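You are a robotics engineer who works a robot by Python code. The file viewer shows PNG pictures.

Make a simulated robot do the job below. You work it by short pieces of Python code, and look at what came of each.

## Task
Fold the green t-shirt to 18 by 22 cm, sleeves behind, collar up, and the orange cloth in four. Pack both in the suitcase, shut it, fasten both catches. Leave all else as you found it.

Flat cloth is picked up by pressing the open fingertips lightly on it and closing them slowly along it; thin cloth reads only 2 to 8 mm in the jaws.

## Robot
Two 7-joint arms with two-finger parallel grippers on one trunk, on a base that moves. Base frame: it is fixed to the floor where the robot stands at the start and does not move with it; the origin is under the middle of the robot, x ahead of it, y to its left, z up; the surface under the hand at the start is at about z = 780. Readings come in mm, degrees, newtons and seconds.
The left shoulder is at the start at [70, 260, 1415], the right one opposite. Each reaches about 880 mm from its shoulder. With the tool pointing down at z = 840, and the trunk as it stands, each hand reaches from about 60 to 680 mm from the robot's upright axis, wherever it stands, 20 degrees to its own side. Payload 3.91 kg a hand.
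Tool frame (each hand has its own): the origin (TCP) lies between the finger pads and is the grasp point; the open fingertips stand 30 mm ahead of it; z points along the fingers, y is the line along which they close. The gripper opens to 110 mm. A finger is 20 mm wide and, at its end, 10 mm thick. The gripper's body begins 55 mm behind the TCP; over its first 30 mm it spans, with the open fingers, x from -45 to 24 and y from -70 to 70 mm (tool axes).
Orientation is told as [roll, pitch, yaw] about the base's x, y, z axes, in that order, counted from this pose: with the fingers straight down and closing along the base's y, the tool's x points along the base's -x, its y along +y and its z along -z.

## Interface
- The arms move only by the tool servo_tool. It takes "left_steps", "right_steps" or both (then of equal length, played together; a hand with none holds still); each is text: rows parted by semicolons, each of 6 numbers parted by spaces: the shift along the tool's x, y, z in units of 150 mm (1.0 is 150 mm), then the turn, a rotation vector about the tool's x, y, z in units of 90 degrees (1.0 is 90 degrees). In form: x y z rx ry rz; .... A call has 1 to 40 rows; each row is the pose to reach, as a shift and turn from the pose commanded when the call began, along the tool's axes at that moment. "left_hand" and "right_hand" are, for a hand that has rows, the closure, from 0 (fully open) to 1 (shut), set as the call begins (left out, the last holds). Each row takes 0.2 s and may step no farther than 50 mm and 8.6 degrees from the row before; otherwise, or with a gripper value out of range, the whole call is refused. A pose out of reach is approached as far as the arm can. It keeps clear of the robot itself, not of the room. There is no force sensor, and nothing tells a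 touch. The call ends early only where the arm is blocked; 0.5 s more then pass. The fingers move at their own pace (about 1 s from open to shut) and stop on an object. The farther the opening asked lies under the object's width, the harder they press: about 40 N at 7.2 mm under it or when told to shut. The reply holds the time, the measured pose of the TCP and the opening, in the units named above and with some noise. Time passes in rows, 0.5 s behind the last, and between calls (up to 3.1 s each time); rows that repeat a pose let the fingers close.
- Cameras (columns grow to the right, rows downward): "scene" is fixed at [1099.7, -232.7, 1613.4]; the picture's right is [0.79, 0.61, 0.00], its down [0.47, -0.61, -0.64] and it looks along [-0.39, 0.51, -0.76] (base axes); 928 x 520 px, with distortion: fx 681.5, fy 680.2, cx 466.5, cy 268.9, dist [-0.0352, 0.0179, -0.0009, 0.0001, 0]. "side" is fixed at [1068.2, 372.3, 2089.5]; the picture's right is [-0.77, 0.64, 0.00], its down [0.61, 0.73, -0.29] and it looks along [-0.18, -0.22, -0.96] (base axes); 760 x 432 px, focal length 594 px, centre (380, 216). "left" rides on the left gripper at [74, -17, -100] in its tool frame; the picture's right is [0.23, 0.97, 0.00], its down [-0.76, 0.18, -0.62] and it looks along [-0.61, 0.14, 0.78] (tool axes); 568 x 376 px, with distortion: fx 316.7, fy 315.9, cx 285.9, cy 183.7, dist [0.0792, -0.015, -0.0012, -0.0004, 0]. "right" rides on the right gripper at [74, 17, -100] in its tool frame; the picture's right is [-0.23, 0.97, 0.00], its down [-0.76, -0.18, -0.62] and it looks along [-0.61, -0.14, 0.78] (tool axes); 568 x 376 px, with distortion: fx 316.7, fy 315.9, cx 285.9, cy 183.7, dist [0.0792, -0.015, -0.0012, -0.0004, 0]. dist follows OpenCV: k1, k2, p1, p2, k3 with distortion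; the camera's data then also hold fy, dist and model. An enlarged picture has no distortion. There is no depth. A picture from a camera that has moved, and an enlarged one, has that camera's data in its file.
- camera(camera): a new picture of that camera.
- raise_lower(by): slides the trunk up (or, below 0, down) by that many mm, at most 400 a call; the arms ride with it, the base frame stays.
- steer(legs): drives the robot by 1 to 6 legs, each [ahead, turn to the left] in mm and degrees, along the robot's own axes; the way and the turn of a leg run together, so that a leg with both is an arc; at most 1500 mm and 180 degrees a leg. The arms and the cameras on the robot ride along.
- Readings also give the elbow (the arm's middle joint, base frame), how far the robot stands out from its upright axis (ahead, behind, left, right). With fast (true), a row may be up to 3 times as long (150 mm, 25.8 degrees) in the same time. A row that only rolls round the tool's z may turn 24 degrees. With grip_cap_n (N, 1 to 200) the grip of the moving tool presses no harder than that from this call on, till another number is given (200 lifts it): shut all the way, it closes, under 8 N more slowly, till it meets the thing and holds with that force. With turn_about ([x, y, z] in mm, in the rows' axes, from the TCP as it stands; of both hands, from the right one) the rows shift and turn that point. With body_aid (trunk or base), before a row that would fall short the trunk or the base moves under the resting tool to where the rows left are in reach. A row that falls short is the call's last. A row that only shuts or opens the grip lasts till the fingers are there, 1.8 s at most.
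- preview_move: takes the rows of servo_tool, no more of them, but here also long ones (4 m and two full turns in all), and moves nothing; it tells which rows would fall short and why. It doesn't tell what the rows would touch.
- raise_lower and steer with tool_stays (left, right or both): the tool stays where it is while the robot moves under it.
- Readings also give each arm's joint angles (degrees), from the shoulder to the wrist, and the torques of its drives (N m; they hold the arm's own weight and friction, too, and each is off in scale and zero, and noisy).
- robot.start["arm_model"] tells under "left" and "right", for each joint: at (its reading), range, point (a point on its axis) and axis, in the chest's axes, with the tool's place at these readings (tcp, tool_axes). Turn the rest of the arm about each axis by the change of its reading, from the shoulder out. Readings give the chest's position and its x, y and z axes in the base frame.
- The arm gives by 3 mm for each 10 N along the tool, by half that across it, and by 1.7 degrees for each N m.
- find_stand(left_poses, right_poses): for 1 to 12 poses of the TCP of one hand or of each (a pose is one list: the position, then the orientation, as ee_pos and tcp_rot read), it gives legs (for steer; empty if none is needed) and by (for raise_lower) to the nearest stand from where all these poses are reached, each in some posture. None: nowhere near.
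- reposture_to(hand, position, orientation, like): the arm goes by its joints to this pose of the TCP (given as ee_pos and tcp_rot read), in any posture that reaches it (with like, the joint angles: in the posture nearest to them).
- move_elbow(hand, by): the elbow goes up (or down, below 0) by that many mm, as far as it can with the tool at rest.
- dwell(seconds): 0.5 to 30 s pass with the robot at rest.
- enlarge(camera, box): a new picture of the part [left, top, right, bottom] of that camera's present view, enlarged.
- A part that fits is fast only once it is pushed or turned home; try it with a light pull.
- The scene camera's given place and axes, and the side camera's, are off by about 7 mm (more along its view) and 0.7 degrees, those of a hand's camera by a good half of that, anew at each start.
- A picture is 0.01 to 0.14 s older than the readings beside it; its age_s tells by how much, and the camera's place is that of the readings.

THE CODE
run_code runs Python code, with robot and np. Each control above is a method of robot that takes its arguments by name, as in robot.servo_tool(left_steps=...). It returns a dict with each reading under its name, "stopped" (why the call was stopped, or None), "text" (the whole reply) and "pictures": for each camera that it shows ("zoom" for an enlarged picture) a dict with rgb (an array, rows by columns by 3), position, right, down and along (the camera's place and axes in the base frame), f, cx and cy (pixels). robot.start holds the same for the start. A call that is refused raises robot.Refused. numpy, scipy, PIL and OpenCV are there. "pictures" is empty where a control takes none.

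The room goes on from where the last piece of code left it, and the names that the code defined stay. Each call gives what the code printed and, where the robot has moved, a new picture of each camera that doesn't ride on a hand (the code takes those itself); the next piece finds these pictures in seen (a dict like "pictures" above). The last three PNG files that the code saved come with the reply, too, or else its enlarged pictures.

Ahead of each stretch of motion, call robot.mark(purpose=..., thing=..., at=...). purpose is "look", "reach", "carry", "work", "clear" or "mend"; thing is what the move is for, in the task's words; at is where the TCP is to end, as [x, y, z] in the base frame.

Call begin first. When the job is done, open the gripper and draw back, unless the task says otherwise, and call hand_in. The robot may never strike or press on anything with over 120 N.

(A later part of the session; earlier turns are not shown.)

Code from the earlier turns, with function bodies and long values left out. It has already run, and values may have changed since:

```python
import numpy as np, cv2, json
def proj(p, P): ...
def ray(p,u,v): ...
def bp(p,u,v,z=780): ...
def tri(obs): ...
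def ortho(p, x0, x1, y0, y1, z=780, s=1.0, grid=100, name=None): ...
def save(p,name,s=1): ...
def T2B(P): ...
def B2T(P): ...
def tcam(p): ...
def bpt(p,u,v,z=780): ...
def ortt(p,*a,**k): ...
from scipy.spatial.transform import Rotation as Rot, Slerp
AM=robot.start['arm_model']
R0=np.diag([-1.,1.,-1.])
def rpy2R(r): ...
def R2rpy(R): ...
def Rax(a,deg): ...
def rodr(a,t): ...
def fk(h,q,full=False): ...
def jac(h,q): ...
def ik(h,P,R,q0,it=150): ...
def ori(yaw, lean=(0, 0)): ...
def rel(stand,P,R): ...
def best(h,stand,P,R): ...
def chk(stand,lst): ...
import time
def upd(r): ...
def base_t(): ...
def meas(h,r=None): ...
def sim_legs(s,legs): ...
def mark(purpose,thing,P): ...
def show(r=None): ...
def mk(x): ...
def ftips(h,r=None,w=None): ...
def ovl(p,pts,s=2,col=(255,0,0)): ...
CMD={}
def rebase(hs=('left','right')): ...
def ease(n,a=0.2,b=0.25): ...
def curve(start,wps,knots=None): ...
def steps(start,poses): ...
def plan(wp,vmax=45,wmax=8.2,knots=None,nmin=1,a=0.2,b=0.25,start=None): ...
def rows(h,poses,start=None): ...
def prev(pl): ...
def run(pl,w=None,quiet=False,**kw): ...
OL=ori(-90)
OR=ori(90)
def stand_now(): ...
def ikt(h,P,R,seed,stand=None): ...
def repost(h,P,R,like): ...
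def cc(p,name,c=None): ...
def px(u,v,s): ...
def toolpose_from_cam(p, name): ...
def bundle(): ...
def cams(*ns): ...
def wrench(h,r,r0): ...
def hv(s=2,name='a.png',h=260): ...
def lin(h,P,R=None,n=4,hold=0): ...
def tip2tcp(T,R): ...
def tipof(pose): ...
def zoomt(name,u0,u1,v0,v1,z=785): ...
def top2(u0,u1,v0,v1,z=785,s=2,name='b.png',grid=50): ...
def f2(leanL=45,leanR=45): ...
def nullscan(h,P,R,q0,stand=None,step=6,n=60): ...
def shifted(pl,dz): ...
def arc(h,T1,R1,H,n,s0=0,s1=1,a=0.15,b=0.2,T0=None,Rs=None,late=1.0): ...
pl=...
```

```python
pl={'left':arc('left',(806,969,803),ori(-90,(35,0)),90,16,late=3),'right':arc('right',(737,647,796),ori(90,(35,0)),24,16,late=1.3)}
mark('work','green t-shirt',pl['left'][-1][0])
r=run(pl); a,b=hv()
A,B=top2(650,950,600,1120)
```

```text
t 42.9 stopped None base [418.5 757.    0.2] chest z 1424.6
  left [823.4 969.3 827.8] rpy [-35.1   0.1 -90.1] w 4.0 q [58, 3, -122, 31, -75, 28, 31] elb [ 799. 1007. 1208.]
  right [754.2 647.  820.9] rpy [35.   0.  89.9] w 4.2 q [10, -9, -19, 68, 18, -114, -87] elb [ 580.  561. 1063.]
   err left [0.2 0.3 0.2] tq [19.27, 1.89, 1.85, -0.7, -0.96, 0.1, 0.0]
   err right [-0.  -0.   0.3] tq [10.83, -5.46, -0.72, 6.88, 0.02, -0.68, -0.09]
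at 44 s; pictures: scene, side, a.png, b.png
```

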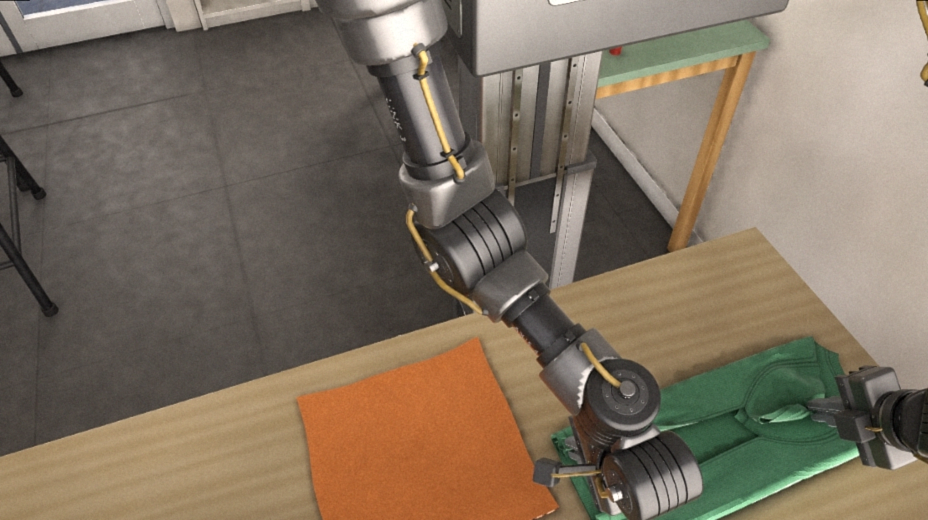

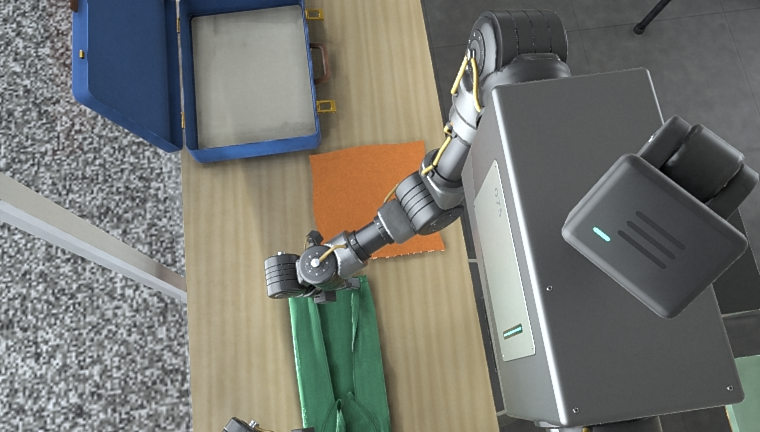

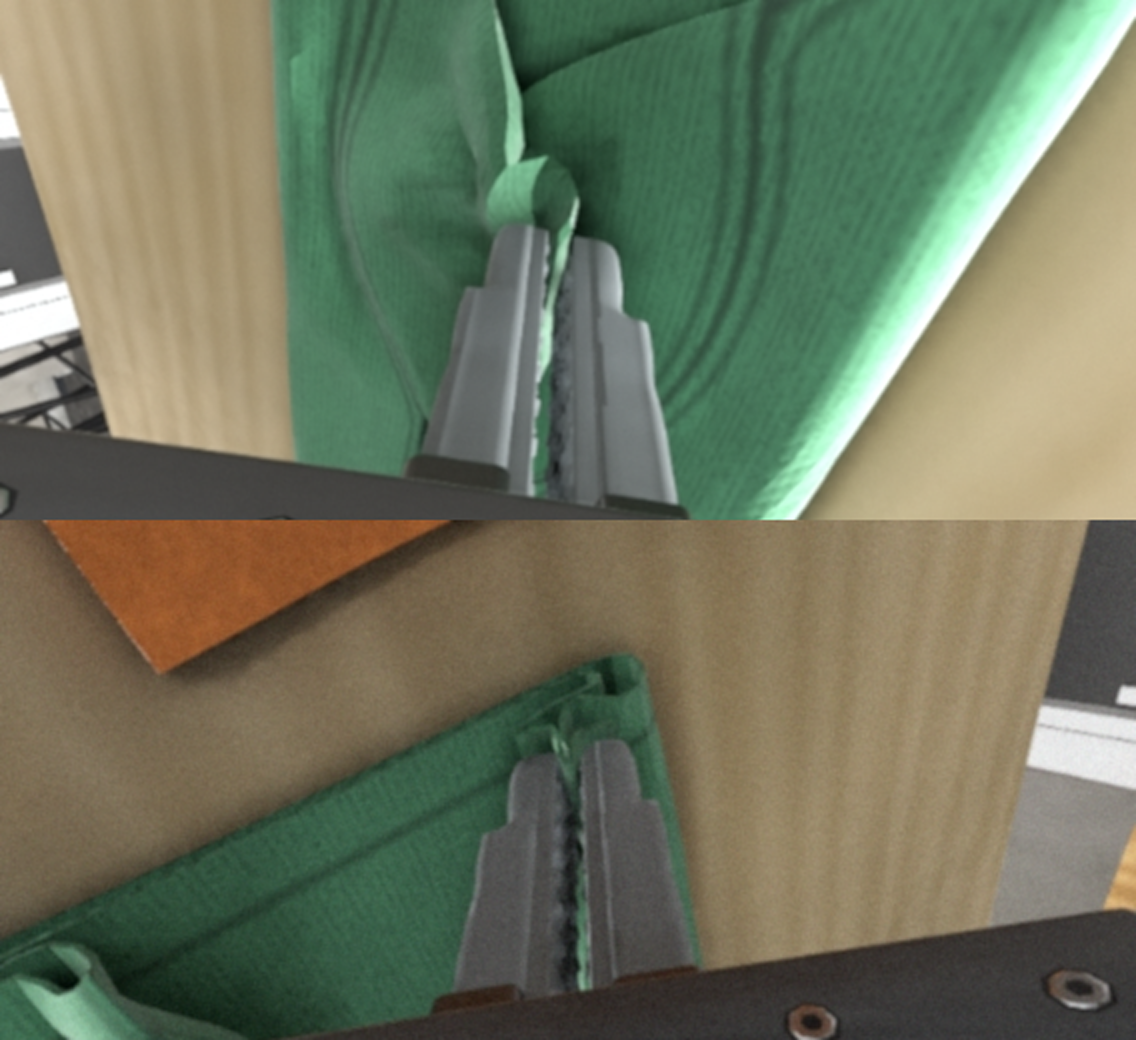

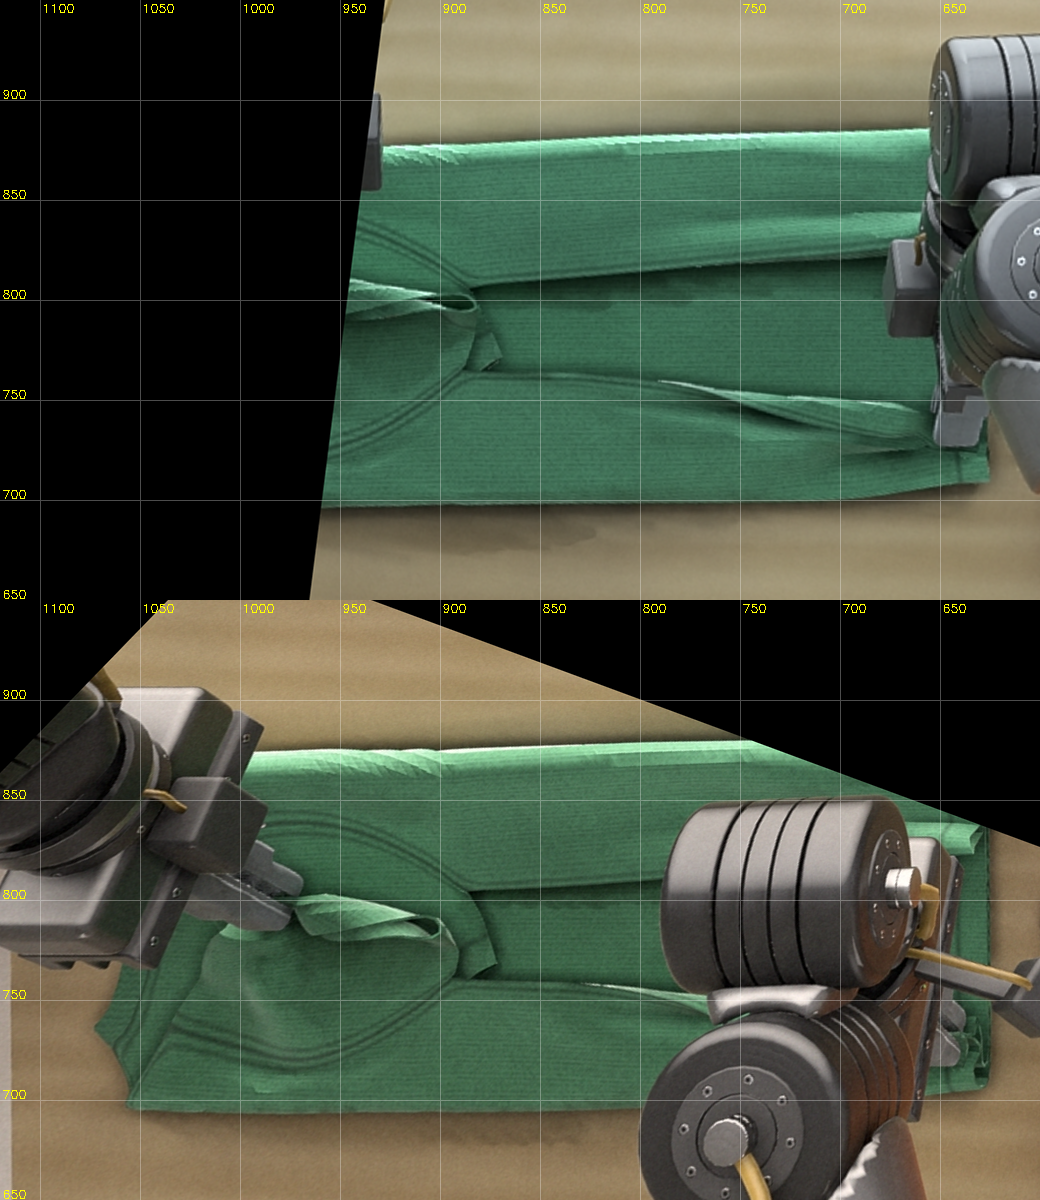

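```python
TL=tipof(CMD['left']);TR=tipof(CMD['right'])
pl={'left':[tip2tcp(TL+d[:3],ori(-90,(d[3],0))) for d in np.array([[3,0,0,35],[8,0,1,33],[18,0,3,29],[33,0,7,24],[48,0,17,18],[58,0,32,12]])],
'right':[tip2tcp(TR+d[:3],ori(90,(d[3],0))) for d in np.array([[0,0,1,34],[5,0,1,32],[15,0,1,28],[30,0,2,23],[45,0,10,17],[53,0,28,10]])]}
pr=prev(pl)
if 'short' not in pr['text']:
    mark('clear','green t-shirt',pl['left'][-1][0])
    r=run(pl,w=20); a,b=hv()
    A,B=top2(650,950,600,1120)
```

```text
6 rows: every row is in reach
t 45.2 stopped None base [418.5 757.    0.2] chest z 1424.8
  left [870.3 969.4 864.3] rpy [-12.    0.1 -90. ] w 20.1 q [64, 21, -108, 71, -64, -5, 52] elb [ 810. 1123. 1257.]
  right [794.7 646.6 854.2] rpy [ 9.7  0.3 89.8] w 20.2 q [5, -2, -28, 89, 19, -104, -81] elb [ 544.  525. 1051.]
   err left [ 0.   0.4 -0. ] tq [19.03, 2.36, 4.58, 1.41, -0.23, 0.02, -0.13]
   err right [-0.5 -0.4  0.7] tq [9.57, -4.05, 0.63, 8.16, -0.06, -0.16, -0.12]
at 45 s; pictures: scene, side, a.png, b.png
```

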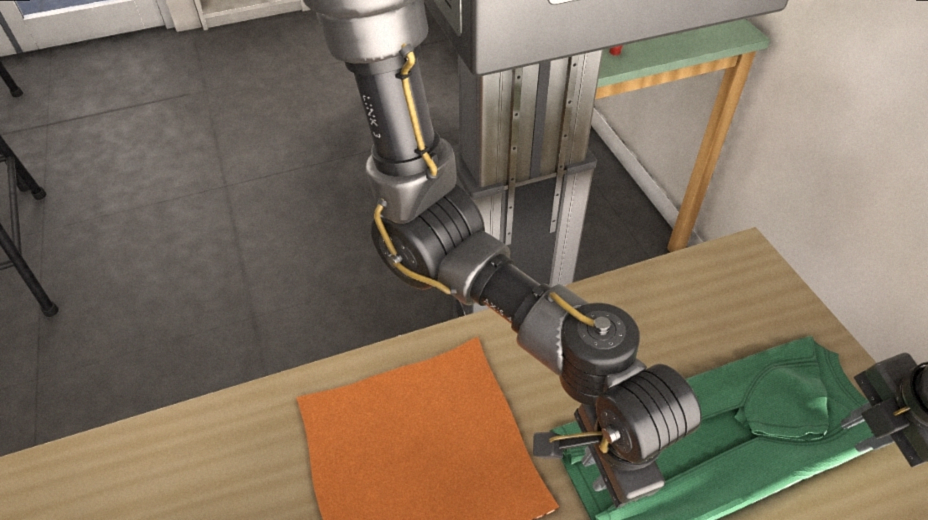

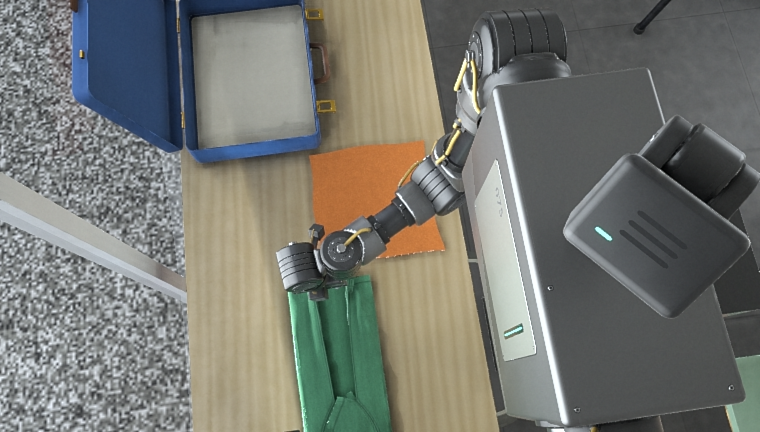

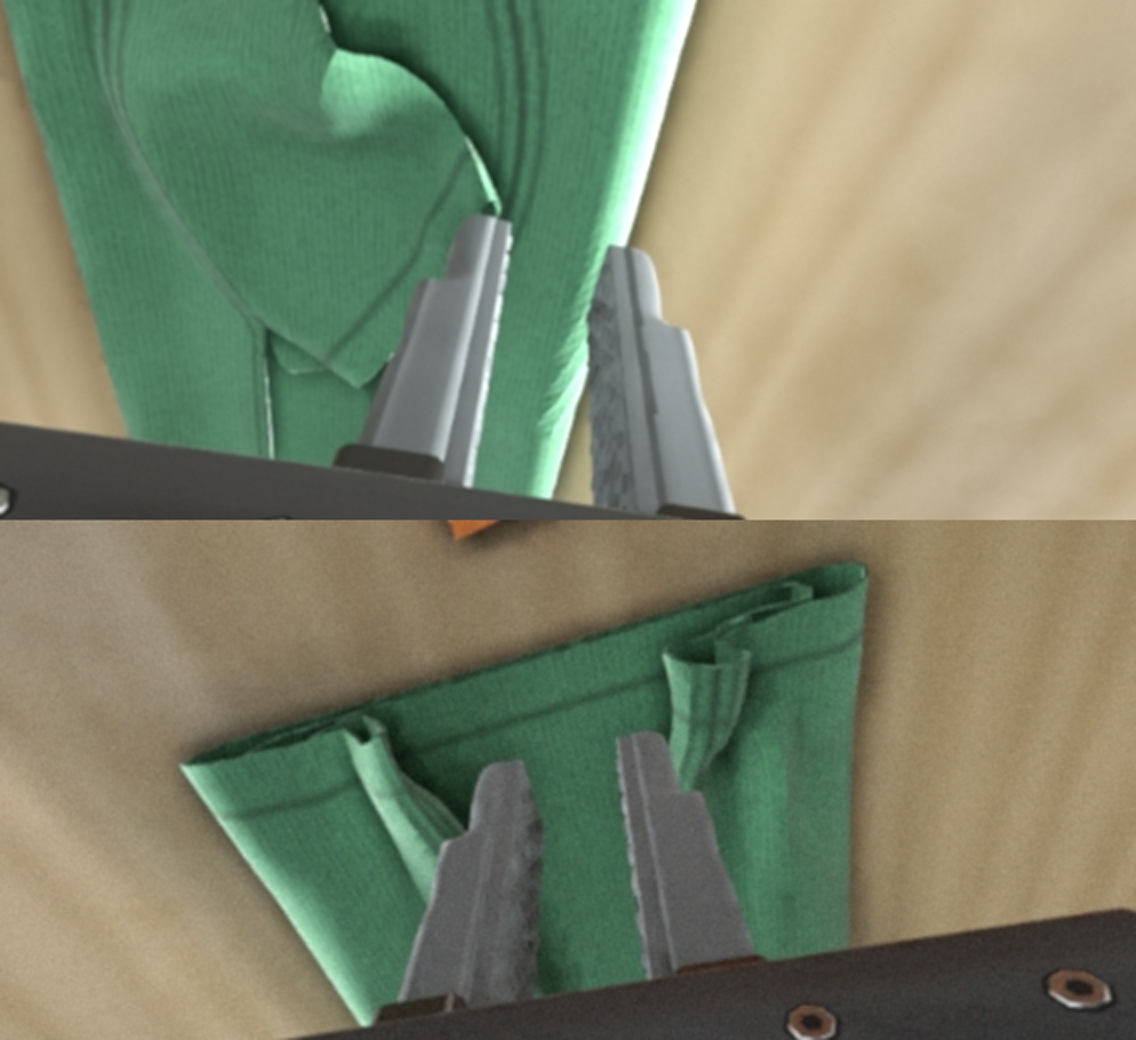

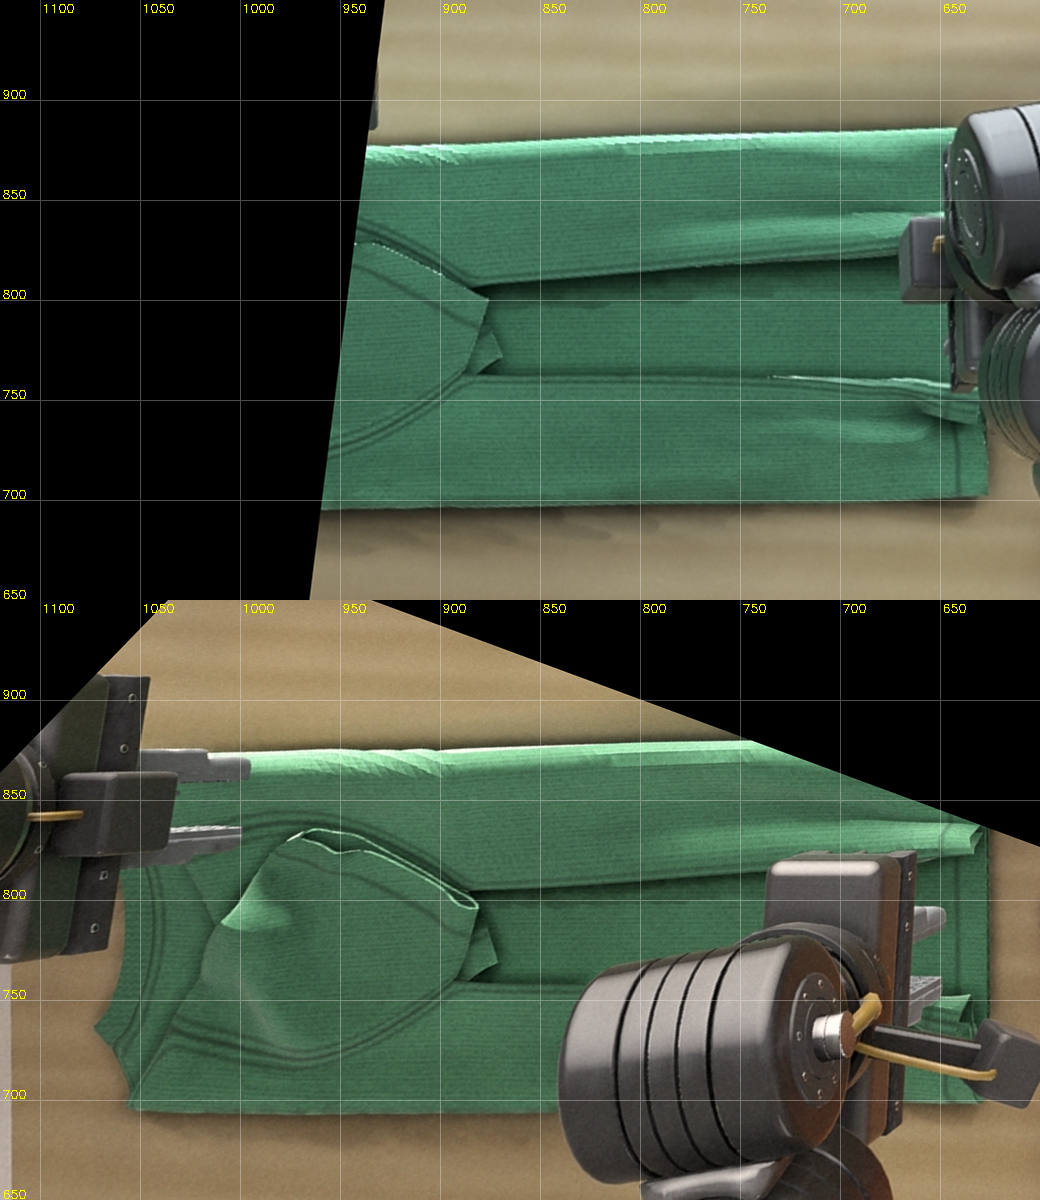

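```python
zs=cc(robot.enlarge(camera='scene',box=[520,410,680,520])['pictures']['zoom'],'scene')
zr=cc(robot.enlarge(camera='right',box=[70,0,450,220])['pictures']['zoom'],'right')
print(zs['rgb'].shape,zr['rgb'].shape)
save(zs,'a.png');save(zr,'b.png',2)
save(ortt(b,680,900,600,760,z=795,s=4,grid=20),'c.png')
```

```text
(518, 928, 3) (377, 568, 3)
at 45 s; pictures: a.png, b.png, c.png
```

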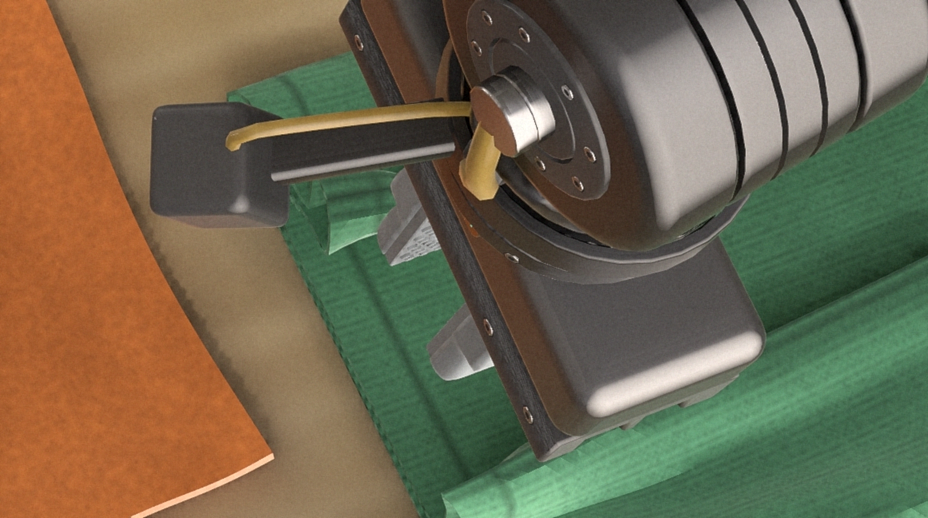

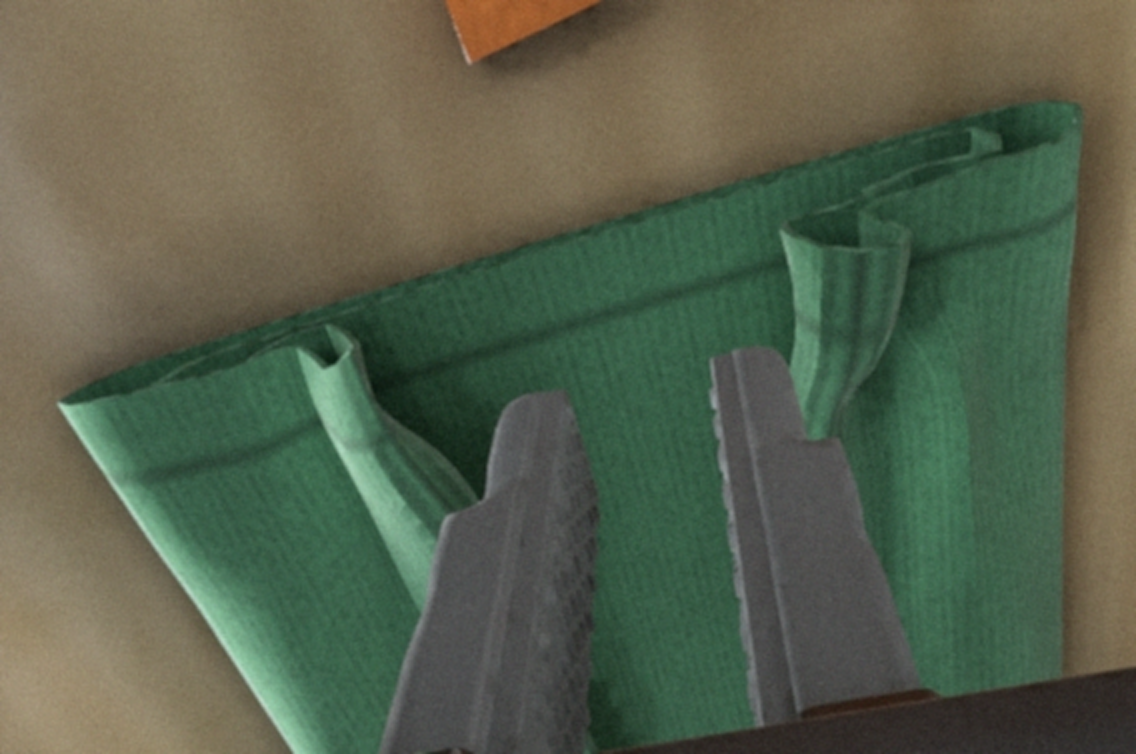

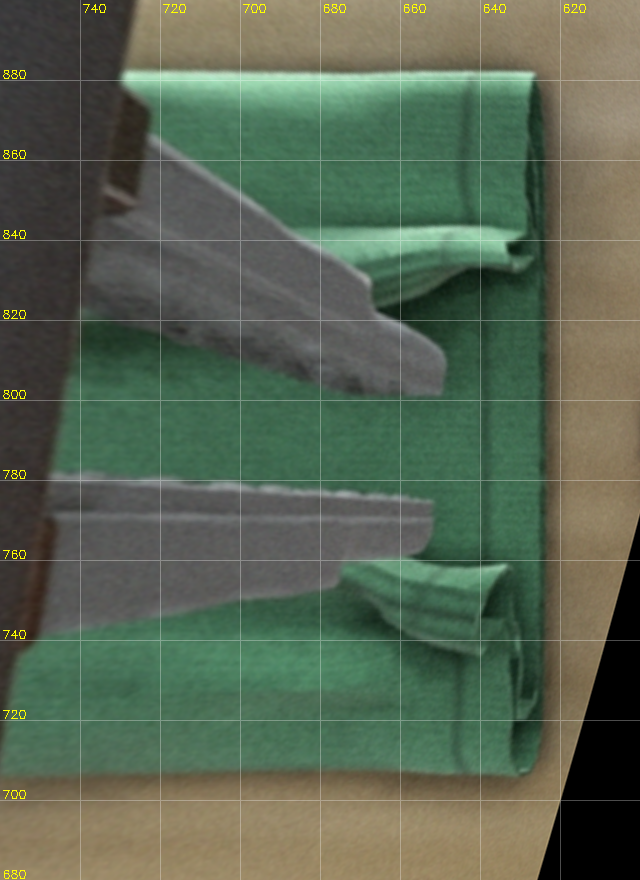

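```python
def caps(h,q):
    P,R,pts,axs=fk(h,q,True)
    return [('up',pts[1],pts[3],52),('elb',pts[3]-30*axs[3],pts[3]+30*axs[3],60),('fore',pts[3],pts[4],44),('j5',pts[4]-18*axs[4],pts[4]+18*axs[4],50),('j6',pts[5]-18*axs[5],pts[5]+18*axs[5],50),
     ('roll',pts[5],P-95*R[:,2],40),('body',P+R@[-10,-40,-72],P+R@[-10,40,-72],37),('cam',P+R@[74,17*(1 if h=='right' else -1),-100],P+R@[85,17*(1 if h=='right' else -1),-115],20)]
def segd(a,b,c,d):
    t=np.linspace(0,1,12)[:,None]; A=a+(b-a)*t; B=c+(d-c)*t
    return np.linalg.norm(A[:,None]-B[None],axis=2).min()
def clear(ql,qr):
    return min((round(segd(a[1],a[2],b[1],b[2])-a[3]-b[3]),a[0],b[0]) for a in caps('left',ql) for b in caps('right',qr))
b0=base_t()
def f3(ph,v,z,lean,uN=716,uF=855,zc=1425,yl=0,yr=180,base=None):
    base=base or (b0[0],b0[1]); st=(base[0],base[1],ph,zc)
    ol=ikt('left',*tip2tcp((uN,v,z),ori(yl,(0,-lean))),[55,10,-100,80,-65,-30,100],st)
    o2=ikt('right',*tip2tcp((uF,v,z),ori(yr,(0,-lean))),[55,10,-100,60,-65,-20,0],st)
    print(f'ph{ph} v{v} z{z} l{lean}',ol[0].round(),ol[1],ol[3],'|',o2[0].round(),o2[1],o2[3],clear(ol[0],o2[0]))
for ph in (25,30,35,40): f3(ph,1034,784,0)
for ph in (35,25,10,0,-10): f3(ph,860,890,10)
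for ph in (5,0,-5,-10,-15,-20):
    for l in (15,30): f3(ph,694,810,l)
```

```text
ph25 v1034 z784 l0 [ 41.  18. -83.  79. -67. -42. 114.] 0.0 17 | [  58.  -22. -146.   12.  -12.   46.   45.] 83.0 1 (55, 'j6', 'body')
ph30 v1034 z784 l0 [ 42.  12. -83.  74. -68. -42. 109.] 0.0 16 | [  56.  -22. -146.   16.  -38.   30.   17.] 1.8 1 (17, 'j6', 'j5')
ph35 v1034 z784 l0 [ 42.   7. -82.  68. -68. -43. 103.] 0.0 16 | [ 41.  -8. -47.  31. -48. -56. -60.] 0.0 15 (6, 'j6', 'j6')
ph40 v1034 z784 l0 [ 40.   2. -78.  61. -68. -46.  94.] 0.0 16 | [ 47.  -1. -70.  36. -60. -38. -31.] 0.0 22 (13, 'j6', 'j6')
ph35 v860 z890 l10 [  61.  -22. -114.   77.  -83.  -27.  162.] 18.3 1 | [ 59.  32. -97. 104. -61. -33.   8.] 0.0 23 (0, 'j5', 'j6')
ph25 v860 z890 l10 [  62.  -16. -113.   86.  -83.  -27.  171.] 4.8 1 | [ 62.  20. -99.  95. -62. -29.   2.] 0.0 22 (7, 'j5', 'j6')
ph10 v860 z890 l10 [  61.   -4. -110.   99.  -83.  -31.  171.] 23.9 1 | [ 63.   3. -99.  78. -63. -23. -10.] 0.0 21 (3, 'j5', 'j6')
ph0 v860 z890 l10 [  60.    4. -110.  108.  -83.  -33.  171.] 28.3 1 | [ 60.  -9. -96.  64. -66. -22. -23.] 0.0 14 (2, 'j5', 'j6')
ph-10 v860 z890 l10 [  59.   11. -112.  116.  -83.  -36.  171.] 26.6 1 | [ 54. -21. -84.  46. -69. -30. -44.] 0.0 2 (1, 'j5', 'j6')
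ph5 v694 z810 l15 [ 14. -15. -62.  65. -20. -98.  77.] 0.0 8 | [ 44.  23. -83.  81. -54. -28. -45.] 0.0 30 (10, 'j6', 'j6')
ph5 v694 z810 l30 [  19.  -22.  -72.   46.   -5. -102.   71.] 32.9 1 | [ 37.  30. -76.  81. -44. -16. -59.] 0.0 40 (9, 'j6', 'j6')
ph0 v694 z810 l15 [  12.  -12.  -59.   70.  -18. -100.   78.] 0.0 11 | [ 46.  17. -85.  76. -55. -27. -48.] 0.0 29 (10, 'j6', 'j6')
ph0 v694 z810 l30 [  18.  -21.  -68.   51.   -9. -105.   76.] 0.0 2 | [ 40.  24. -78.  76. -46. -14. -61.] 0.0 38 (7, 'j6', 'j6')
ph-5 v694 z810 l15 [  11.   -9.  -57.   74.  -15. -102.   77.] 0.0 13 | [ 47.  11. -85.  70. -56. -25. -52.] 0.0 27 (9, 'j6', 'j6')
ph-5 v694 z810 l30 [  17.  -17.  -64.   56.  -11. -107.   79.] 0.0 6 | [ 42.  18. -80.  70. -48. -13. -64.] 0.0 36 (6, 'j6', 'j6')
ph-10 v694 z810 l15 [   9.   -6.  -55.   78.  -11. -103.   76.] 0.0 12 | [ 48.   5. -86.  63. -58. -24. -56.] 0.0 26 (8, 'j6', 'j6')
ph-10 v694 z810 l30 [  16.  -14.  -60.   62.  -10. -110.   79.] 0.0 6 | [ 45.  11. -82.  63. -49. -10. -66.] 0.0 34 (6, 'j6', 'j6')
ph-15 v694 z810 l15 [   8.   -4.  -52.   82.   -8. -104.   76.] 0.0 11 | [ 48.  -2. -85.  55. -58. -23. -63.] 0.0 21 (7, 'j6', 'j6')
ph-15 v694 z810 l30 [  14.  -10.  -59.   67.   -5. -111.   77.] 0.0 4 | [ 46.   4. -84.  56. -51.  -8. -70.] 0.0 27 (5, 'j6', 'j6')
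ph-20 v694 z810 l15 [   6.   -1.  -50.   86.   -7. -105.   76.] 0.0 10 | [ 48.  -9. -83.  45. -59. -24. -71.] 0.0 14 (5, 'j6', 'j6')
ph-20 v694 z810 l30 [  12.   -7.  -57.   71.   -2. -113.   77.] 0.0 2 | [ 48.  -3. -86.  47. -52.  -4. -74.] 0.0 20 (4, 'j6', 'j6')
at 45 s; pictures: none, as the robot has not moved
```

```python
def ori2(yaw,lu,lv):
    # first lean about the closing axis (toward u), then about the fold axis (toward v)
    return Rax([-1,0,0],lv)@Rax([0,1,0],lu)@Rax([0,0,1],yaw)@R0
def f3(ph,v,z,lean,uN=710,uF=861,zc=1425,yl=-180,yr=180,sl=-15,sr=0,base=None):
    base=base or (b0[0],b0[1]); st=(base[0],base[1],ph,zc)
    ol=ikt('left',*tip2tcp((uN,v,z),ori2(yl,sl,-lean)),[55,10,-100,80,-65,-30,-30],st)
    o2=ikt('right',*tip2tcp((uF,v,z),ori2(yr,sr,-lean)),[55,10,-100,60,-65,-20,0],st)
    print(f'ph{ph} v{v} z{z} l{lean}',ol[0].round(),ol[1],ol[3],'|',o2[0].round(),o2[1],o2[3],clear(ol[0],o2[0]))
for ph in (35,38,42): f3(ph,1034,784,0)
for ph in (38,30,20,10,0,-5): f3(ph,860,890,10)
for ph in (5,0,-5,-10,-15):
    for l in (20,30): f3(ph,694,810,l)
```

```text
ph35 v1034 z784 l0 [ 35.  18. -82.  85. -44. -52. -91.] 0.0 40 | [  56.  -16. -114.   17.  -55.    1.  -14.] 0.0 6 (48, 'cam', 'roll')
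ph38 v1034 z784 l0 [ 36.  15. -83.  82. -44. -51. -93.] 0.0 38 | [ 46.  -4. -62.  31. -57. -43. -42.] 0.0 19 (45, 'cam', 'j6')
ph42 v1034 z784 l0 [ 37.  12. -84.  79. -45. -50. -95.] 0.0 35 | [ 48.   2. -74.  40. -61. -34. -25.] 0.0 23 (47, 'cam', 'roll')
ph38 v860 z890 l10 [  58.  -22. -117.   88.  -83.  -46.  -10.] 9.1 1 | [ 57.  36. -96. 106. -60. -34.   8.] 0.0 24 (49, 'cam', 'roll')
ph30 v860 z890 l10 [  63.  -21. -123.   94.  -81.  -41.    3.] 0.0 2 | [ 61.  27. -98.  99. -61. -30.   4.] 0.0 23 (48, 'cam', 'roll')
ph20 v860 z890 l10 [  66.  -18. -128.  101.  -81.  -40.   18.] 0.0 3 | [ 63.  15. -99.  89. -62. -26.  -3.] 0.0 22 (47, 'cam', 'roll')
ph10 v860 z890 l10 [  68.  -15. -132.  108.  -81.  -39.   33.] 0.0 3 | [ 63.   3. -98.  77. -63. -23. -12.] 0.0 21 (48, 'cam', 'roll')
ph0 v860 z890 l10 [  69.  -13. -136.  114.  -81.  -40.   48.] 0.0 3 | [ 60.  -9. -95.  63. -66. -22. -24.] 0.0 14 (37, 'fore', 'j5')
ph-5 v860 z890 l10 [  69.  -12. -138.  117.  -81.  -40.   55.] 0.0 3 | [ 58. -16. -92.  54. -67. -24. -33.] 0.0 8 (18, 'elb', 'j5')
ph5 v694 z810 l20 [ 19. -14. -80.  65. -29. -98. -80.] 0.0 9 | [ 42.  25. -80.  81. -51. -24. -51.] 0.0 33 (43, 'cam', 'j6')
ph5 v694 z810 l30 [  20.  -21.  -85.   53.  -20. -102.  -87.] 0.0 2 | [ 38.  29. -76.  80. -44. -15. -59.] 0.0 40 (41, 'cam', 'j6')
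ph0 v694 z810 l20 [  18.  -11.  -77.   69.  -29. -101.  -78.] 0.0 12 | [ 44.  19. -82.  75. -52. -23. -53.] 0.0 32 (42, 'cam', 'j6')
ph0 v694 z810 l30 [  19.  -18.  -80.   57.  -23. -104.  -84.] 0.0 5 | [ 40.  23. -78.  74. -46. -14. -61.] 0.0 38 (41, 'cam', 'j6')
ph-5 v694 z810 l20 [  16.   -8.  -73.   73.  -29. -103.  -77.] 0.0 12 | [ 46.  13. -83.  69. -54. -21. -56.] 0.0 31 (41, 'cam', 'j6')
ph-5 v694 z810 l30 [  18.  -14.  -76.   61.  -23. -107.  -82.] 0.0 8 | [ 43.  17. -80.  68. -48. -12. -64.] 0.0 36 (40, 'cam', 'j6')
ph-10 v694 z810 l20 [  49.  -22. -125.   60.  -83.  -34.   21.] 34.9 1 | [ 47.   7. -84.  62. -55. -19. -61.] 0.0 29 (29, 'cam', 'body')
ph-10 v694 z810 l30 [  17.  -11.  -73.   66.  -21. -109.  -82.] 0.0 6 | [ 45.  11. -82.  62. -50. -10. -67.] 0.0 34 (39, 'cam', 'j6')
ph-15 v694 z810 l20 [  52.  -22. -128.   66.  -83.  -29.   29.] 15.3 1 | [ 48.  -0. -84.  54. -56. -18. -66.] 0.0 23 (41, 'cam', 'roll')
ph-15 v694 z810 l30 [  15.   -8.  -70.   70.  -20. -111.  -82.] 0.0 4 | [ 47.   4. -84.  54. -51.  -7. -70.] 0.0 27 (39, 'cam', 'j6')
at 45 s; pictures: none, as the robot has not moved
```

```python
def colok(u,ph):
    p=np.radians(ph); return max(u+x*np.cos(p)-y*np.sin(p) for x in(-100,-270) for y in(-125,125))<455
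def fpose(s,x):
    v=1020+(694-1020)*s; z=784+100*np.sin(np.pi*s)**0.9+24*s; ln=x['lean']*s**1.5
    return (tip2tcp((710,v,z),ori2(-180,x['sl0']+(x['sl1']-x['sl0'])*s,-ln)),
            tip2tcp((861,v,z),ori2(180,x['sl0']+15+(x['sl1']-x['sl0'])*s,-ln)))
def track(h,q,P,R,st,it=14):
    rg=np.array(AM[h]['range']); mid=rg.mean(1); half=(rg[:,1]-rg[:,0])/2; p,r=rel(st,P,R); q=np.array(q,float)
    for k in range(it):
        pp,rr,J,pts=jac(h,q); J=J.copy(); J[:3]/=200
        e=np.r_[(p-pp)/200,Rot.from_matrix(r@rr.T).as_rotvec()]
        Ji=J.T@np.linalg.inv(J@J.T+3e-4*np.eye(6))
        g=(np.exp(-(q-rg[:,0])/10)-np.exp(-(rg[:,1]-q)/10))*(0.4 if k<it-4 else 0)
        dq=Ji@e+(np.eye(7)-Ji@J)@g; m=np.abs(dq).max()
        if m>0.2: dq*=0.2/m
        q=q+np.degrees(dq)
    pp,rr,J,pts=jac(h,q)
    return q,min(np.min(half-np.abs(q-mid)),25)-3*np.linalg.norm(p-pp)
def evalx(x,verbose=False):
    s1=np.array([x['ub'],x['vb'],x['ph']]); s2=sim_legs(s1,[[x['d'],x['dph']]]); sm=sim_legs(s1,[[x['d']/2,x['dph']/2]])
    if not(colok(s1[0],s1[2]) and colok(s2[0],s2[2])) or np.hypot(s1[0]-520,s1[1]-1080)<318: return -99
    seq=[(s,s1) for s in np.linspace(0,x['ss'],4)]+[(x['ss'],sm),(x['ss'],s2)]+[(s,s2) for s in np.linspace(x['ss'],1,5)[1:]]
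    ql=[36,15,-83,82,-44,-51,-93]; qr=[48,2,-74,40,-61,-34,-25]; w=99
    for i,(s,b) in enumerate(seq):
        L,R=fpose(s,x); st=(*b,x['zc'])
        ql,ml=track('left',ql,*L,st,14 if i else 24); qr,mr=track('right',qr,*R,st,14 if i else 24)
        w=min(w,ml,mr)
        if verbose: print(round(s,2),b.round(),ql.round(),round(ml),qr.round(),round(mr),clear(ql,qr))
        elif w<-15: break
    return w
rng=np.random.default_rng(0)
lo=dict(ub=340,vb=600,ph=25,zc=1320,d=-150,dph=-50,ss=0.3,sl0=-25,sl1=-20,lean=30); hi=dict(ub=450,vb=780,ph=50,zc=1428,d=50,dph=0,ss=0.75,sl0=-12,sl1=5,lean=30)
t=time.time(); pop=[]
for i in range(250):
    x={k:rng.uniform(lo[k],hi[k]) for k in lo}; pop.append((evalx(x),x))
for g in range(8):
    pop.sort(key=lambda a:-a[0]); pop=pop[:8]
    for i in range(40):
        p=pop[rng.integers(min(8,len(pop)))][1]; x={k:float(np.clip(p[k]+rng.normal()*0.12*(hi[k]-lo[k]),lo[k],hi[k])) for k in lo}; pop.append((evalx(x),x))
    if time.time()-t>70: break
pop.sort(key=lambda a:-a[0])
for w,x in pop[:5]: print(round(w,1),{k:round(v,2) for k,v in x.items()})
evalx(pop[0][1],True); print(time.time()-t)
```

```text
11.6 {'ub': 394.32, 'vb': 696.9, 'ph': 50.0, 'zc': 1428.0, 'd': -74.7, 'dph': -39.02, 'ss': 0.61, 'sl0': -22.98, 'sl1': -20.0, 'lean': 30.0}
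11.5 {'ub': 392.71, 'vb': 649.14, 'ph': 50.0, 'zc': 1428.0, 'd': -100.03, 'dph': -28.07, 'ss': 0.56, 'sl0': -23.91, 'sl1': -20.0, 'lean': 30.0}
10.1 {'ub': 400.96, 'vb': 700.48, 'ph': 47.46, 'zc': 1421.39, 'd': -110.28, 'dph': -38.34, 'ss': 0.68, 'sl0': -25.0, 'sl1': -18.63, 'lean': 30.0}
10.0 {'ub': 385.39, 'vb': 696.47, 'ph': 48.97, 'zc': 1413.42, 'd': -82.96, 'dph': -36.62, 'ss': 0.65, 'sl0': -24.6, 'sl1': -20.0, 'lean': 30.0}
9.9 {'ub': 394.8, 'vb': 693.21, 'ph': 48.22, 'zc': 1404.64, 'd': -59.24, 'dph': -32.0, 'ss': 0.67, 'sl0': -22.61, 'sl1': -20.0, 'lean': 30.0}
0.0 [394. 697.  50.] [  40.    8.  -89.   70.  -31.  -39. -110.] 25 [ 48.   6. -73.  40. -57. -40. -23.] 25 (40, 'cam', 'j6')
0.2 [394. 697.  50.] [ 38.   5. -84.  85. -47. -58. -97.] 25 [ 50.  23. -79.  78. -72. -42.   5.] 12 (41, 'cam', 'j6')
0.41 [394. 697.  50.] [ 29.  -4. -75.  89. -59. -78. -94.] 19 [ 56.  36. -92. 102. -66. -40.  18.] 18 (38, 'cam', 'j6')
0.61 [394. 697.  50.] [  26.  -11.  -84.   85.  -47.  -89. -100.] 12 [ 51.  51. -94. 115. -49. -45.   7.] 25 (42, 'cam', 'j6')
0.61 [366. 673.  30.] [  22.    1.  -69.   95.  -42.  -95. -103.] 20 [ 61.  25. -96.  91. -55. -33.  -4.] 25 (44, 'cam', 'j6')
0.61 [331. 660.  11.] [  15.   13.  -55.  105.  -35.  -99. -105.] 16 [ 65.  -4. -99.  56. -53. -17. -24.] 19 (42, 'cam', 'j6')
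0.71 [331. 660.  11.] [  20.    9.  -65.   99.  -31. -101. -101.] 14 [ 63.   4. -99.  64. -48. -18. -26.] 25 (42, 'cam', 'j6')
0.81 [331. 660.  11.] [  23.    4.  -73.   90.  -27. -102.  -98.] 13 [ 60.  11. -99.  69. -42. -17. -30.] 25 (41, 'cam', 'j6')
0.9 [331. 660.  11.] [  26.   -2.  -80.   78.  -24. -100.  -96.] 15 [ 56.  16. -99.  69. -35. -14. -37.] 25 (39, 'cam', 'j6')
1.0 [331. 660.  11.] [ 27. -11. -87.  60. -19. -95. -95.] 12 [ 52.  20. -99.  66. -27.  -7. -43.] 25 (38, 'cam', 'j6')
42.3251748085022
at 45 s; pictures: none, as the robot has not moved
```

```python
s1=sim_legs(b0,[[0,49.8],[-55,0]]); print(s1)
lo.update(ub=s1[0],vb=s1[1],ph=s1[2],zc=1425); hi.update(ub=s1[0],vb=s1[1],ph=s1[2],zc=1425); lo['sl1']=-25
pop=[]
for w,x in [(0,dict(d=-75,dph=-39,ss=.6,sl0=-23,sl1=-20,lean=30))]:
    x={**lo,**x}; pop.append((evalx(x),x))
for g in range(5):
    for i in range(25):
        p=pop[rng.integers(min(3,len(pop)))][1]; x={k:float(np.clip(p[k]+rng.normal()*0.1*(hi[k]-lo[k]),lo[k],hi[k])) for k in lo}; pop.append((evalx(x),x))
    pop.sort(key=lambda a:-a[0]); pop=pop[:4]
for w,x in pop[:3]: print(round(w,1),{k:round(float(v),2) for k,v in x.items()})
evalx(pop[0][1],True); X3=pop[0][1]
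for h in('left','right'):
    p,r=rel((*b0,0),*CMD[h]); print(h,'after the turn',(Rax([0,0,1],s1[2])@p+[s1[0],s1[1],0]).round())
```

```text
[383.18377214 714.88932132  50.        ]
11.6 {'ub': 383.18, 'vb': 714.89, 'ph': 50.0, 'zc': 1425.0, 'd': -95.46, 'dph': -42.71, 'ss': 0.59, 'sl0': -23.88, 'sl1': -24.35, 'lean': 30.0}
10.5 {'ub': 383.18, 'vb': 714.89, 'ph': 50.0, 'zc': 1425.0, 'd': -106.42, 'dph': -40.38, 'ss': 0.6, 'sl0': -25.0, 'sl1': -22.38, 'lean': 30.0}
10.3 {'ub': 383.18, 'vb': 714.89, 'ph': 50.0, 'zc': 1425.0, 'd': -95.2, 'dph': -42.45, 'ss': 0.61, 'sl0': -23.45, 'sl1': -23.76, 'lean': 30.0}
0.0 [383. 715.  50.] [  40.    6.  -89.   69.  -30.  -40. -110.] 25 [ 48.   9. -75.  46. -58. -41. -20.] 25 (40, 'cam', 'j6')
0.2 [383. 715.  50.] [  38.    3.  -85.   84.  -42.  -58. -100.] 25 [ 51.  25. -81.  80. -72. -42.   7.] 12 (38, 'cam', 'j6')
0.39 [383. 715.  50.] [ 31.  -4. -80.  89. -51. -76. -97.] 19 [ 58.  37. -95. 104. -66. -41.  20.] 18 (34, 'cam', 'j6')
0.59 [383. 715.  50.] [  28.  -11.  -88.   86.  -41.  -86. -101.] 12 [ 53.  51. -97. 116. -50. -48.   9.] 25 (37, 'cam', 'j6')
0.59 [346. 685.  29.] [  25.    3.  -72.   96.  -37.  -92. -102.] 23 [ 63.  23. -98.  89. -55. -33.  -4.] 25 (41, 'cam', 'j6')
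0.59 [301. 670.   7.] [  18.   16.  -56.  105.  -31.  -96. -103.] 19 [  65.  -11. -101.   44.  -52.  -14.  -31.] 12 (36, 'cam', 'j6')
0.69 [301. 670.   7.] [ 22.  12. -66.  99. -29. -99. -99.] 16 [ 64.  -2. -99.  55. -48. -17. -31.] 21 (36, 'cam', 'j6')
0.79 [301. 670.   7.] [  26.    6.  -74.   90.  -26. -100.  -96.] 15 [ 61.   5. -99.  61. -42. -16. -35.] 25 (35, 'cam', 'j6')
0.9 [301. 670.   7.] [ 29.  -1. -81.  77. -23. -98. -93.] 17 [ 57.  11. -98.  63. -34. -13. -41.] 25 (33, 'cam', 'j6')
1.0 [301. 670.   7.] [ 30. -11. -89.  59. -19. -93. -93.] 12 [ 53.  15. -98.  59. -27.  -6. -47.] 25 (31, 'cam', 'j6')
left after the turn [ 513. 1197.  864.]
right after the turn [710. 932. 854.]
at 45 s; pictures: none, as the robot has not moved
```

```python
mark('reach','green t-shirt',(710,935,854))
r=upd(robot.steer(legs=[[0,35],[-52,14.8]])); rebase(); show()
GL=ori2(-180,-23,0); GR=ori2(180,-8,0)
hl=tip2tcp((706,1034,835),GL); hr=tip2tcp((861,1034,835),GR)
mid=lambda h,e,f,dz:((CMD[h][0]*(1-f)+e[0]*f)+[0,0,dz],Slerp([0,1],Rot.from_matrix([CMD[h][1],e[1]]))(f).as_matrix())
plL=plan({'left':[hl]}); plR=plan({'right':[mid('right',hr,0.4,15),hr]})
prev(plL); prev(plR)
A,B=top2(650,950,600,1120)
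```

```text
t 48.8 stopped None base [377.2 721.5  49.9] chest z 1424.8
  left [ 509.  1205.4  863.9] rpy [-12.2   0.1 -40.3] w 20.1 q [64, 21, -108, 71, -64, -5, 51] elb [ 352. 1258. 1257.]
  right [706.5 939.5 853.2] rpy [  9.9   0.2 139.5] w 20.2 q [5, -2, -28, 89, 19, -103, -81] elb [ 637.  670. 1051.]
22 rows: every row is in reach
7 rows: every row is in reach
at 49 s; pictures: scene, side, b.png
```

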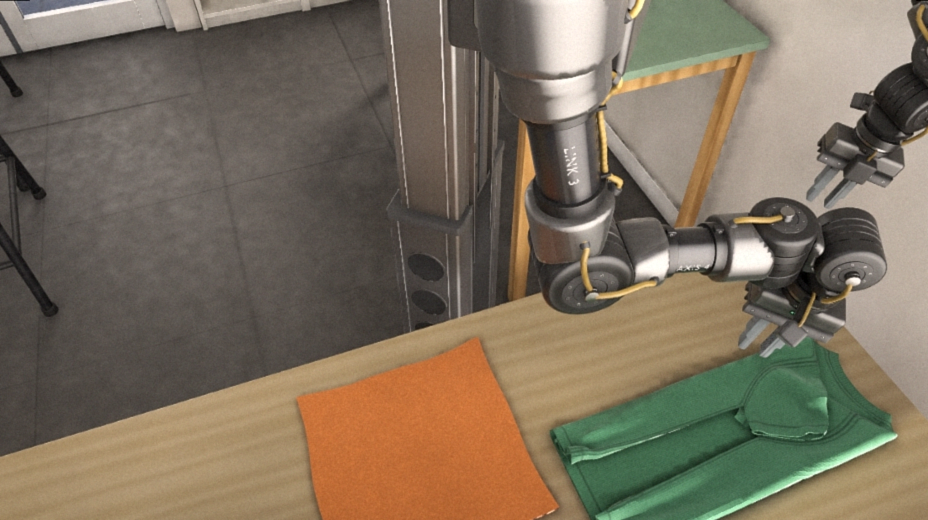

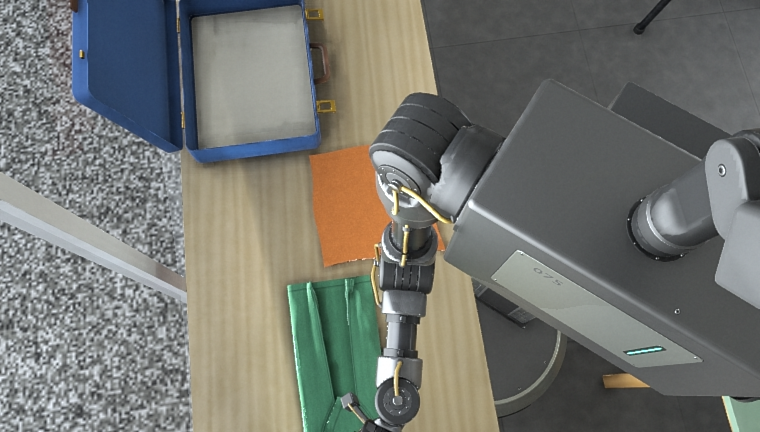

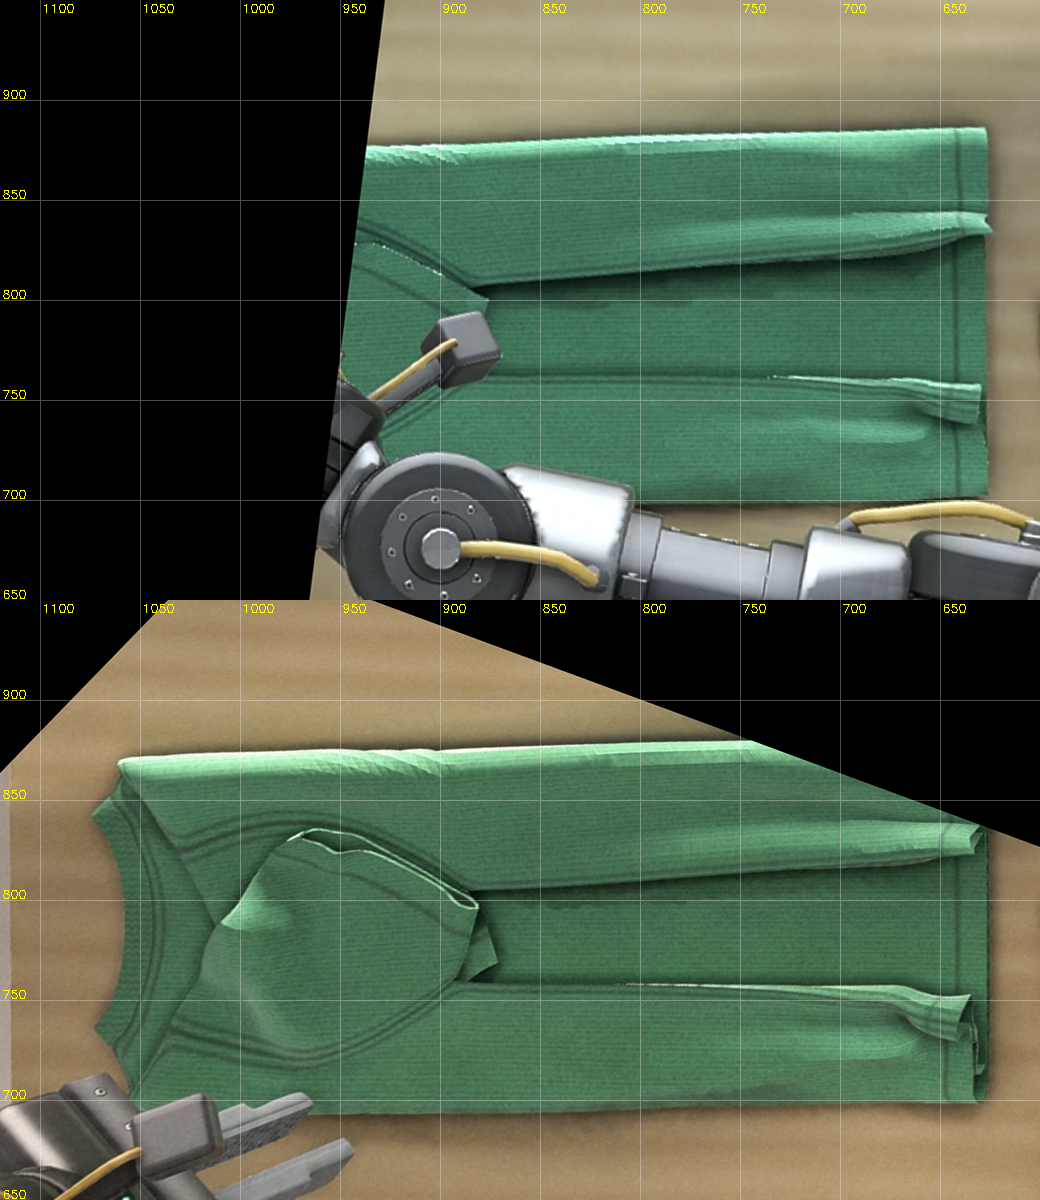

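```python
def emu(pose,s_now,s_then,dz=0):
    p,r=rel((*s_then,0),*pose); Rn=Rax([0,0,1],s_now[2]); return (Rn@p+[s_now[0],s_now[1],-dz],Rn@r)
def fp3(s,uN=708,uF=861,v0=1020,v1=694,H=100,lean=30,sl=-23,sr=-8,z1=808):
    v=v0+(v1-v0)*s; z=784+H*np.sin(np.pi*s)**0.9+(z1-784)*s; ln=lean*s**1.5
    return {'left':tip2tcp((uN,v,z),ori2(-180,sl,-ln)),'right':tip2tcp((uF,v,z),ori2(180,sr,-ln))}
def whole(d=-90,dph=-40,ss=0.58,approach=True,**k):
    s1=base_t(); s2=sim_legs(s1,[[d,dph]]); pl={'left':[],'right':[]}
    if approach:
        ap=plan({'left':[mid('left',hl,0.4,10),hl],'right':[mid('right',hr,0.75,15),hr]})
        for h in pl: pl[h]+=ap[h][1::2]+ap[h][-1:]
    n0=len(pl['left'])
    for s in np.linspace(0,ss,8):
        for h in pl: pl[h].append(fp3(s,**k)[h])
    for f in np.linspace(0,1,6)[1:]:
        for h in pl: pl[h].append(emu(fp3(ss,**k)[h],s1,sim_legs(s1,[[d*f,dph*f]])))
    for s in np.linspace(ss,1,7)[1:]:
        for h in pl: pl[h].append(emu(fp3(s,**k)[h],s1,s2))
    for dd in ([0,-25,5],[0,-55,30]):
        for h in pl: P,R=fp3(1,**k)[h]; pl[h].append(emu((P+dd,R),s1,s2))
    print('approach rows',n0,'turn rows',n0+9,'-',n0+13); return pl
prev(whole());
```

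```text
approach rows 12 turn rows 21 - 25
33 rows: left hand would fall short: row 19, 20, 31, 32, 33 (row 19: the arm would meet the robot's body; short by 7.0 mm and 1.0 degrees; no clear posture reaches the last pose from here; with body_aid the robot looks for a place from which the rows are in reach)
right hand would fall short: row 24 (row 24: the arm would meet the robot's body; short by 66.0 mm and 6.0 degrees; another posture of the arm reaches the last pose; with body_aid the robot looks for a place from which the rows are in reach)
at 49 s; pictures: scene, side
```

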